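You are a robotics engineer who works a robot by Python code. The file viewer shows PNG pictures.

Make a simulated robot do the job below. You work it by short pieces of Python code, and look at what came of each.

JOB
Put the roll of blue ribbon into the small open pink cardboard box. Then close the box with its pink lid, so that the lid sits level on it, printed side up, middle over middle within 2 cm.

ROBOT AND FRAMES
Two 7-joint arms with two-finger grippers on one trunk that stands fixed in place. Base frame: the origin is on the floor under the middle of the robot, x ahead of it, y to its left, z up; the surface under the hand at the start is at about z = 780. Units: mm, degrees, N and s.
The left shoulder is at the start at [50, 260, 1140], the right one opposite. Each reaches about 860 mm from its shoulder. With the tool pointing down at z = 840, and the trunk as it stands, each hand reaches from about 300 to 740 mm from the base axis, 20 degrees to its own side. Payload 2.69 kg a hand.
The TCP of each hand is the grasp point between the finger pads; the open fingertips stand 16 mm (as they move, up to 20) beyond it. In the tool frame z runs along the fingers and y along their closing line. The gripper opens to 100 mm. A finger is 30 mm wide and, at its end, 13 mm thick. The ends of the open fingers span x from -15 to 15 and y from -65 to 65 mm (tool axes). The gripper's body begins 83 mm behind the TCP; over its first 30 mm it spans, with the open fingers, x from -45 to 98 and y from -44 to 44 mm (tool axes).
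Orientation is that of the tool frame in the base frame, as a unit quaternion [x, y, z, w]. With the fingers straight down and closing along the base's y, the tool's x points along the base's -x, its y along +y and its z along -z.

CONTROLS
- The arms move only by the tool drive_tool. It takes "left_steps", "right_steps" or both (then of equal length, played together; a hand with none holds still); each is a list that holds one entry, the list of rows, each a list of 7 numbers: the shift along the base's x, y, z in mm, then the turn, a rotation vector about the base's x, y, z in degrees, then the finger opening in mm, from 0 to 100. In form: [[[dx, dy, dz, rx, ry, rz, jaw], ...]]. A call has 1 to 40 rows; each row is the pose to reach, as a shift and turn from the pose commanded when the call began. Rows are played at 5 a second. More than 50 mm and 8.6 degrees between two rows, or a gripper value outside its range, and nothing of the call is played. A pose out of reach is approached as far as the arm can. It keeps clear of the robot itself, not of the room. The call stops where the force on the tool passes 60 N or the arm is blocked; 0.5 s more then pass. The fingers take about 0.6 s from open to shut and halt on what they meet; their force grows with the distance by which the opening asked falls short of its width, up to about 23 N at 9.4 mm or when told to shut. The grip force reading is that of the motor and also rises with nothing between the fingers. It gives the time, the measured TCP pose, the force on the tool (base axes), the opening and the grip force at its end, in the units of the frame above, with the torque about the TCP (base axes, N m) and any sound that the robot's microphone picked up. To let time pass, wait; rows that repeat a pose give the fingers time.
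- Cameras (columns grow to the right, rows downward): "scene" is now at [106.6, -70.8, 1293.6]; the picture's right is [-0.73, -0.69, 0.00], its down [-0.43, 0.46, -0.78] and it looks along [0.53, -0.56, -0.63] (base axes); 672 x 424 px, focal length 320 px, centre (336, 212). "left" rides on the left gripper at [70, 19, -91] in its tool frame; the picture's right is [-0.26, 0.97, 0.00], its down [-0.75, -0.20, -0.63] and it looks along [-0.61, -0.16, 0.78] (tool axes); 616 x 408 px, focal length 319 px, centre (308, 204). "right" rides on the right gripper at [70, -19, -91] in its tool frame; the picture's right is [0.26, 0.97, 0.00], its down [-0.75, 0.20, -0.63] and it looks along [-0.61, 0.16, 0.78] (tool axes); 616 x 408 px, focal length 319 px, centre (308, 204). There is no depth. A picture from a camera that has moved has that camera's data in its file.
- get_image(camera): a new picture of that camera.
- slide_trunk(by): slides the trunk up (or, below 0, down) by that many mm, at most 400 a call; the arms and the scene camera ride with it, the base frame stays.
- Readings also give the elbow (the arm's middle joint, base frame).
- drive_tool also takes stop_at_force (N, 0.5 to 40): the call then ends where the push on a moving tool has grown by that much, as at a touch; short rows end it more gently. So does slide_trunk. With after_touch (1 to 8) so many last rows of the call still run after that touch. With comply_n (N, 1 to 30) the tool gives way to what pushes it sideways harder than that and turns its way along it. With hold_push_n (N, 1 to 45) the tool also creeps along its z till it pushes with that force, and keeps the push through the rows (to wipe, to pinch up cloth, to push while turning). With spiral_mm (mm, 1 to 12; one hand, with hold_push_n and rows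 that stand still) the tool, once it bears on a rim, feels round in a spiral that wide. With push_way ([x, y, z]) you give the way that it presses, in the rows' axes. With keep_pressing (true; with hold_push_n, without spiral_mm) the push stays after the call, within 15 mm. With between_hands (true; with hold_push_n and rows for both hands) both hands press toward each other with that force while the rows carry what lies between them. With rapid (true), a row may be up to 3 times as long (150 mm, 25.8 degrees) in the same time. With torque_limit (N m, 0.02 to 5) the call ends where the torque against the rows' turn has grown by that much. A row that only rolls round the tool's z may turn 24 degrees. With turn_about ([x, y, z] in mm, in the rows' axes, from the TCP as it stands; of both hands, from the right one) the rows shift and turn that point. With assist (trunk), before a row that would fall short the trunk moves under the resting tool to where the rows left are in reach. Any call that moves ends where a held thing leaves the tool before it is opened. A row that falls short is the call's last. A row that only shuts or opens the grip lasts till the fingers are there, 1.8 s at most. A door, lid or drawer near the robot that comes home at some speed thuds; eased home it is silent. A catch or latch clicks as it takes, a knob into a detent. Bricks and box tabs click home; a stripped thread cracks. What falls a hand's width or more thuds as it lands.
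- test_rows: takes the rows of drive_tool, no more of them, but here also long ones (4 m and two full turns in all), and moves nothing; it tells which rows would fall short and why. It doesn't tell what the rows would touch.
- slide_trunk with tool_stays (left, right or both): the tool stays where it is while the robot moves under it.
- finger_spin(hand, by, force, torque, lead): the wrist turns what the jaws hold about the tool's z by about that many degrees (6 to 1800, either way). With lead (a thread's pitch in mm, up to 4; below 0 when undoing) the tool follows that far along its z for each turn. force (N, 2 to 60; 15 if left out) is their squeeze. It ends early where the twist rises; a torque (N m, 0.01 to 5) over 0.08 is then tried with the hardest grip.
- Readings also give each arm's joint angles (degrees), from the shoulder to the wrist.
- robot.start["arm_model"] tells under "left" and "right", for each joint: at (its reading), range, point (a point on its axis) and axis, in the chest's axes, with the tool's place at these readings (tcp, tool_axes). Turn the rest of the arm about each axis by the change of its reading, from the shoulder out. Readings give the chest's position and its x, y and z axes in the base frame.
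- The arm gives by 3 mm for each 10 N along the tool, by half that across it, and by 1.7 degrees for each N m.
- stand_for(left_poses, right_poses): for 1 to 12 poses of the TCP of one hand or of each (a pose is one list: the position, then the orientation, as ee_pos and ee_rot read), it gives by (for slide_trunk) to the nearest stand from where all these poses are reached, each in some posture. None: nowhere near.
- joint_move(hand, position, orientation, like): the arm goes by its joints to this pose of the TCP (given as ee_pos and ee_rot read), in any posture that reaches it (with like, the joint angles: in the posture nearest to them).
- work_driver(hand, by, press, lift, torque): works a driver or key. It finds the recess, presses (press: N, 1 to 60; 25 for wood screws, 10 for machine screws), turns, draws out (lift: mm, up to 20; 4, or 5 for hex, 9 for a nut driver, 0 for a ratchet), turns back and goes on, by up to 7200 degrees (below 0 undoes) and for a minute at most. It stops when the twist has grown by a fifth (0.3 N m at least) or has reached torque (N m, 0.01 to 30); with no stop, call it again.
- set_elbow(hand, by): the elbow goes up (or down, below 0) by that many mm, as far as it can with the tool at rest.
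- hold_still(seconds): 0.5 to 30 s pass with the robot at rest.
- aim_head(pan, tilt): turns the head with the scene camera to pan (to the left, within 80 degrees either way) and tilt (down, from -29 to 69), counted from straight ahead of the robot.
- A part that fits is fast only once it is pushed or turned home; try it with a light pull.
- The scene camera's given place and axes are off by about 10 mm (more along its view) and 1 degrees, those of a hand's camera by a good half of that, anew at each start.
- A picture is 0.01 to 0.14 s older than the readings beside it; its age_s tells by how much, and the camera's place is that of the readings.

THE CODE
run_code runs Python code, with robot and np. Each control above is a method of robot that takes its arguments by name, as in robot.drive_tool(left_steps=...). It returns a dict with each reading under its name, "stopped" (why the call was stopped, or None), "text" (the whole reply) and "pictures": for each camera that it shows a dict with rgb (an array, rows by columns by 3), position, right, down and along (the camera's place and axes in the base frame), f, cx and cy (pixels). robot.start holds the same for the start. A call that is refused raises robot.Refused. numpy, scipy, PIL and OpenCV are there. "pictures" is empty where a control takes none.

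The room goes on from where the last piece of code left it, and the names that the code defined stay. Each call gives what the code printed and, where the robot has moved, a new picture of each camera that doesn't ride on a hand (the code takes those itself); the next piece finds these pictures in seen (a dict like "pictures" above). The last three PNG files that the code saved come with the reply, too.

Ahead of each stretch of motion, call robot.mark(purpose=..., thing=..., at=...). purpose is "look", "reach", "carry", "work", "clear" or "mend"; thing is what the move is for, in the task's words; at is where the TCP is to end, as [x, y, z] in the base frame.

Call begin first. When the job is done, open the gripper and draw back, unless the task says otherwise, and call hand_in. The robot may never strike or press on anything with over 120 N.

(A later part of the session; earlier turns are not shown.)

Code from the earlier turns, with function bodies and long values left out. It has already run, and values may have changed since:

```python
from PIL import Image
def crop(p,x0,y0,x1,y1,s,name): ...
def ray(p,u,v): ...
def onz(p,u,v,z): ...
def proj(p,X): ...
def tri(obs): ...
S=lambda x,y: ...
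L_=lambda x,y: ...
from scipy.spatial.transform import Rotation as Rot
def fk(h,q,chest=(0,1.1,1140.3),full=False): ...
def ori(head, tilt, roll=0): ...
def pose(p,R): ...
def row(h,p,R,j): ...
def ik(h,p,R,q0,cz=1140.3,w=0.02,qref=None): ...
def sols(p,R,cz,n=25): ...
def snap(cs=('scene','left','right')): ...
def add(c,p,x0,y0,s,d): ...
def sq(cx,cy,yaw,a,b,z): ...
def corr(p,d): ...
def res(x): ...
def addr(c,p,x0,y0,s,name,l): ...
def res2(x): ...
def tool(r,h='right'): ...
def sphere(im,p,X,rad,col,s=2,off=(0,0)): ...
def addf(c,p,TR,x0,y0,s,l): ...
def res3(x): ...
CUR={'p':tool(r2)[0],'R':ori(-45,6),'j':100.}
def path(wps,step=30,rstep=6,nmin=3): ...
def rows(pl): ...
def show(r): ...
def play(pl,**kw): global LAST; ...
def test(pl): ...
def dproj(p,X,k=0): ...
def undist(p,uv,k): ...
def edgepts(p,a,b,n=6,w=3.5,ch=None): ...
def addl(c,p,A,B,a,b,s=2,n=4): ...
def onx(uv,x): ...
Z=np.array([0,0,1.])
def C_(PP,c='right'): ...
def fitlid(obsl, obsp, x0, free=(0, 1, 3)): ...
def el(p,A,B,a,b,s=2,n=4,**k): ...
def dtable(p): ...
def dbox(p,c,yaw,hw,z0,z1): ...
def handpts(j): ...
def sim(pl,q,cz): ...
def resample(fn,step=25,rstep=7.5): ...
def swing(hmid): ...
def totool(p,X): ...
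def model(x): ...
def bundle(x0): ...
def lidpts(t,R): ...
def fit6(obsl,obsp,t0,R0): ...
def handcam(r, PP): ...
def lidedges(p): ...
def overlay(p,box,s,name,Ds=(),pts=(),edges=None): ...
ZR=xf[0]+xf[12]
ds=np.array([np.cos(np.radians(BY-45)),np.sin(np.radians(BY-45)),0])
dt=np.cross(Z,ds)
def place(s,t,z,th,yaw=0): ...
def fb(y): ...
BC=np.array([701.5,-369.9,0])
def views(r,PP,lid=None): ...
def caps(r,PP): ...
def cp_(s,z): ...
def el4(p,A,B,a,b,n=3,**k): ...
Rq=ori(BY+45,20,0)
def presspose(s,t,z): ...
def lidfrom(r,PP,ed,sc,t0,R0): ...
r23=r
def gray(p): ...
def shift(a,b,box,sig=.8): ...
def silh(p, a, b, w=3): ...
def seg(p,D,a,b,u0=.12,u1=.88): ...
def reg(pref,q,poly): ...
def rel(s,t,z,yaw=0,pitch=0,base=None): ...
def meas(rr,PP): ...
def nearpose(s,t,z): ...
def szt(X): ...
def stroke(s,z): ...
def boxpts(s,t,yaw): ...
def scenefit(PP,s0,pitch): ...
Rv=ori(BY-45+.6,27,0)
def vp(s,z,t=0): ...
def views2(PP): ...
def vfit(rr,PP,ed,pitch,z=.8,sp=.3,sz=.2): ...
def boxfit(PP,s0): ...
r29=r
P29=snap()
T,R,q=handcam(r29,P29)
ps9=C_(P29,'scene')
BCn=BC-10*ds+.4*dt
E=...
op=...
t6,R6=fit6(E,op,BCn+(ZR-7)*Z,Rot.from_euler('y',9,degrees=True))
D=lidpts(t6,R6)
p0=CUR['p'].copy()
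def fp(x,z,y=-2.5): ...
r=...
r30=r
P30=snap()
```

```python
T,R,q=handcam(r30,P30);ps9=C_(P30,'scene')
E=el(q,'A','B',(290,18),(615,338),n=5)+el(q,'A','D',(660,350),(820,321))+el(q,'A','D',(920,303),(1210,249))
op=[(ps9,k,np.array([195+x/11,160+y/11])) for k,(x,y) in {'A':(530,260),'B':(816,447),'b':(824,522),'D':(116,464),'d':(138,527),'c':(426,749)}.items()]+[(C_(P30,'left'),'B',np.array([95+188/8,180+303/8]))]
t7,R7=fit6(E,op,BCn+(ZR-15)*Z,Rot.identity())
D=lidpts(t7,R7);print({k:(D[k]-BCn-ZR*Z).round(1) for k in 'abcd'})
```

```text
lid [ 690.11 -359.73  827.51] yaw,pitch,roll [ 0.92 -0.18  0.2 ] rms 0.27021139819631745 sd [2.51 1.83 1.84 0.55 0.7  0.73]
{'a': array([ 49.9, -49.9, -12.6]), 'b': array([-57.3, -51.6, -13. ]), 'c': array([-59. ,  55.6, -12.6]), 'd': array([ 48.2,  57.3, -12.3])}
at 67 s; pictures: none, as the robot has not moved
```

```python
def hp(x,y,z): return BCn+np.array([x,y,ZR+z])-Rv.apply([8,0,13])
robot.mark(purpose='work',thing='pink lid',at=list(hp(0,0,12)))
r=play(path([(CUR['p']+[.5,0,13],Rv,76),(hp(8,-9,25),Rv,76),(hp(0,0,19),Rv,76)],step=13))
r=play([(hp(0,0,z),Rv,76) for z in (16,13.5,11.5,9.5,7.5,5.5,3.5)],stop_at_force=6);r31=r
print('fingertip height over rim',(tool(r)[0]+Rv.apply([8,0,13]))[2]-ZR,'; with the lid on top it was',(tool(r23)[0]+Rq.apply([8,0,13]))[2]-ZR)
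```

```text
stopped None t 69.0
  ee_pos [694.9, -363.5, 870.2];  ee_rot [0.362, 0.903, -0.086, 0.214];  wrist_force [-0.4, -0.3, 0.3];  torque [0.0, 0.02, 0.05];  finger_gap 75.8;  finger_force 0.2;  joint angles [53.5, 15.2, -21.2, 57.2, 5.8, -88.9, 50.1];  elbow [318.0, -337.2, 982.9]; chest [-0.4, 1.0, 1159.1]
["right joints allow a turn about the tool's z of: [140.0, -240.0]"]
stopped stopped in row 6 (right hand): the force on the tool changed by as much as was asked; the commanded pose now lies on the row's line, as far along as the tool got t 70.6
  ee_pos [695.0, -363.4, 866.6];  ee_rot [0.362, 0.903, -0.086, 0.214];  wrist_force [0.3, -0.1, 2.3];  torque [-0.02, 0.02, 0.01];  finger_gap 75.8;  finger_force 0.1;  joint angles [53.2, 15.2, -21.0, 57.0, 5.7, -88.4, 50.1];  elbow [317.3, -338.1, 982.6]; chest [-0.7, 1.2, 1159.0]
["right joints allow a turn about the tool's z of: [140.0, -240.0]", "stopped in row 6 (right hand): the force on the tool changed by as much as was asked; the commanded pose now lies on the row's line, as far along as the tool got"]
fingertip height over rim 11.267646265077701 ; with the lid on top it was 27.83048986062056
at 71 s; pictures: scene
```

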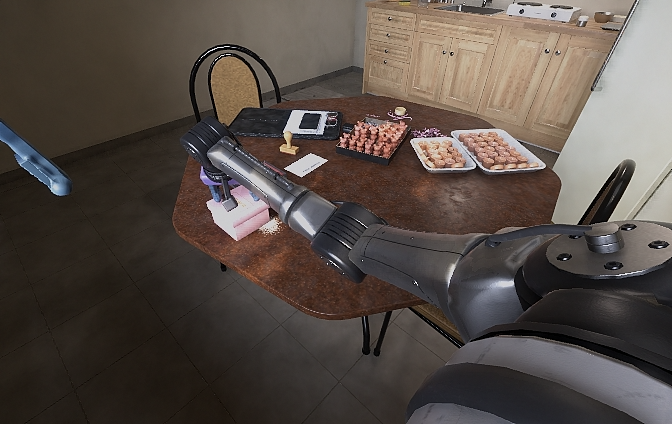

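```python
pe=np.array([590,-345,1010.])
robot.mark(purpose='clear',thing='pink lid',at=list(pe))
r=play(path([(CUR['p']+[-8,2,45],Rv,88),(pe,Rv,100)],step=34));r32=r
P32=snap()
Image.fromarray(P32['right']['rgb']).resize((1232,816),Image.BICUBIC).save('right.png')
crop(P32['scene'],170,110,420,270,5,'c.png')
```

```text
stopped None t 72.7
  ee_pos [589.0, -344.7, 1007.9];  ee_rot [0.367, 0.9, -0.089, 0.218];  wrist_force [-0.4, -0.4, -0.5];  torque [-0.02, 0.03, 0.01];  finger_gap 97.6;  finger_force 0.0;  joint angles [58.9, 34.9, -37.3, 93.8, 32.5, -115.3, 68.7];  elbow [295.5, -439.7, 1029.6]; chest [-0.3, 0.8, 1159.0]
["right joints allow a turn about the tool's z of: [100.0, -260.0]"]
at 73 s; pictures: scene, right.png, c.png
```

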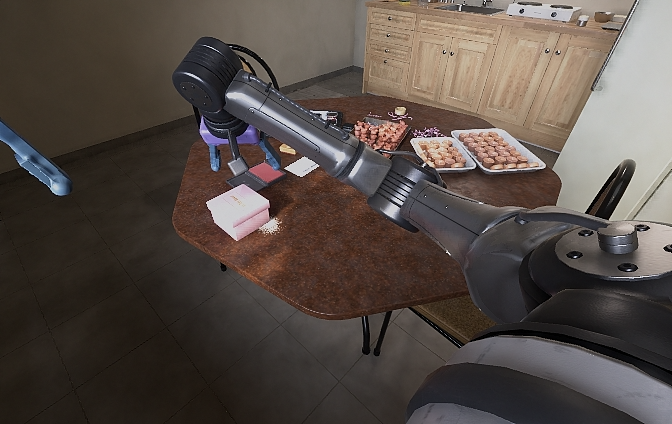

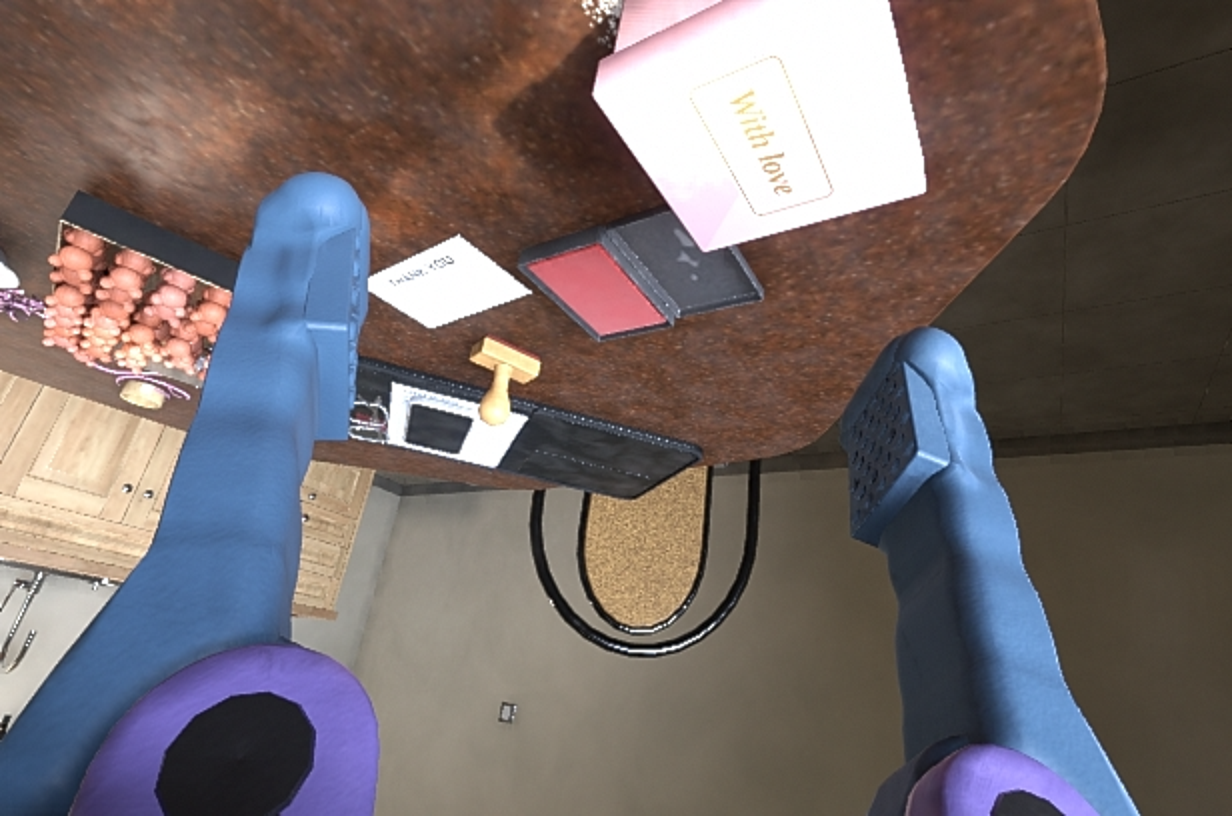

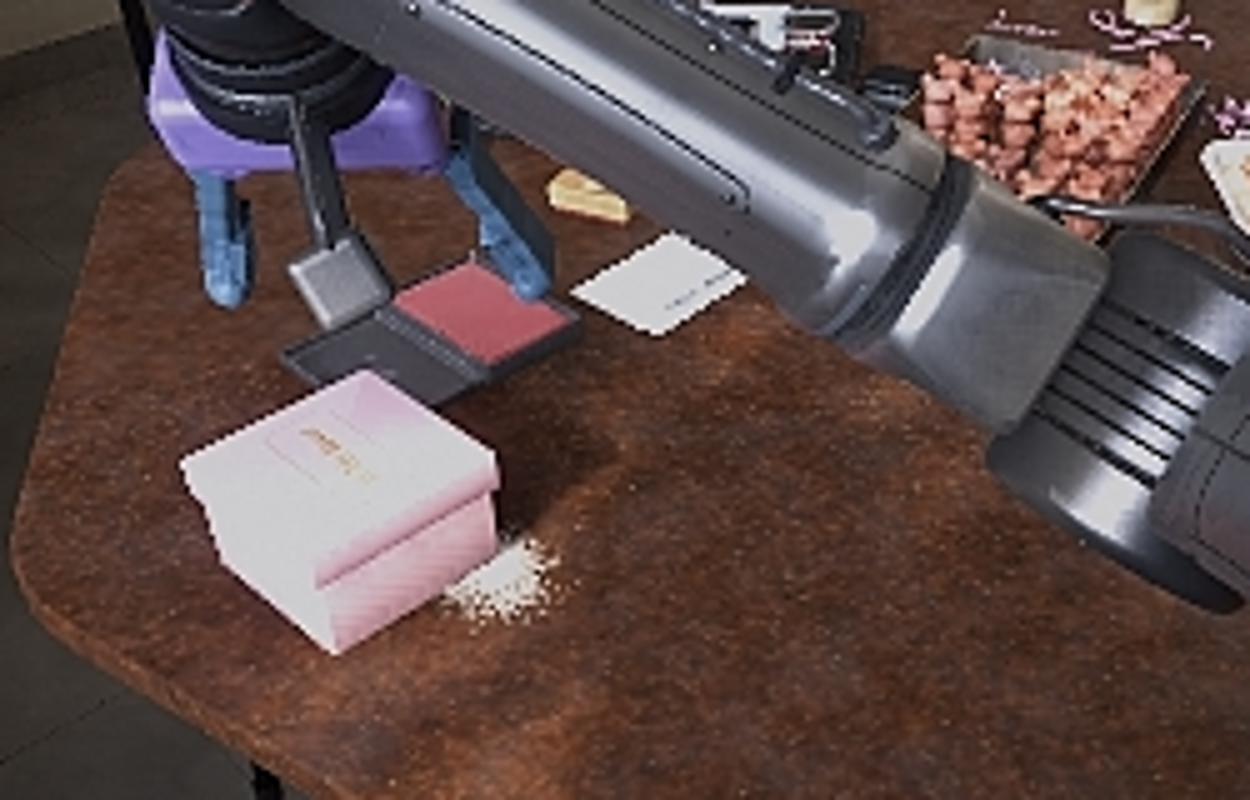

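```python
T,R,q=handcam(r32,P32);ps9=C_(P32,'scene')
E=el(q,'A','B',(602,110),(693,237))+el(q,'A','D',(725,246),(910,196))+el(q,'C','D',(893,15),(922,150))
op=[(ps9,k,np.array([170+x/5,110+y/5])) for k,(x,y) in {'A':(364,367),'B':(496,452),'b':(499,486),'D':(179,463),'d':(188,490),'c':(319,590)}.items()]
t8,R8=fit6(E,op,BCn+(ZR-15)*Z,Rot.identity());bx=boxfit(P32,-10)
print('lid minus box',(t8-(BC+bx[0]*ds+bx[1]*dt))[:2],'depth over rim',ZR-t8[2])
```

```text
lid [ 690.59 -359.75  827.85] yaw,pitch,roll [ 0.78 -0.   -0.38] rms 0.36454810890201755 sd [2.06 0.72 1.68 1.02 1.05 0.71]
box [-10.01   0.49   0.62]
lid minus box [-4.14  2.76] depth over rim 12.270742410264916
at 73 s; pictures: none, as the robot has not moved
```

Request:
hand_in()

```text
Handed in.
```

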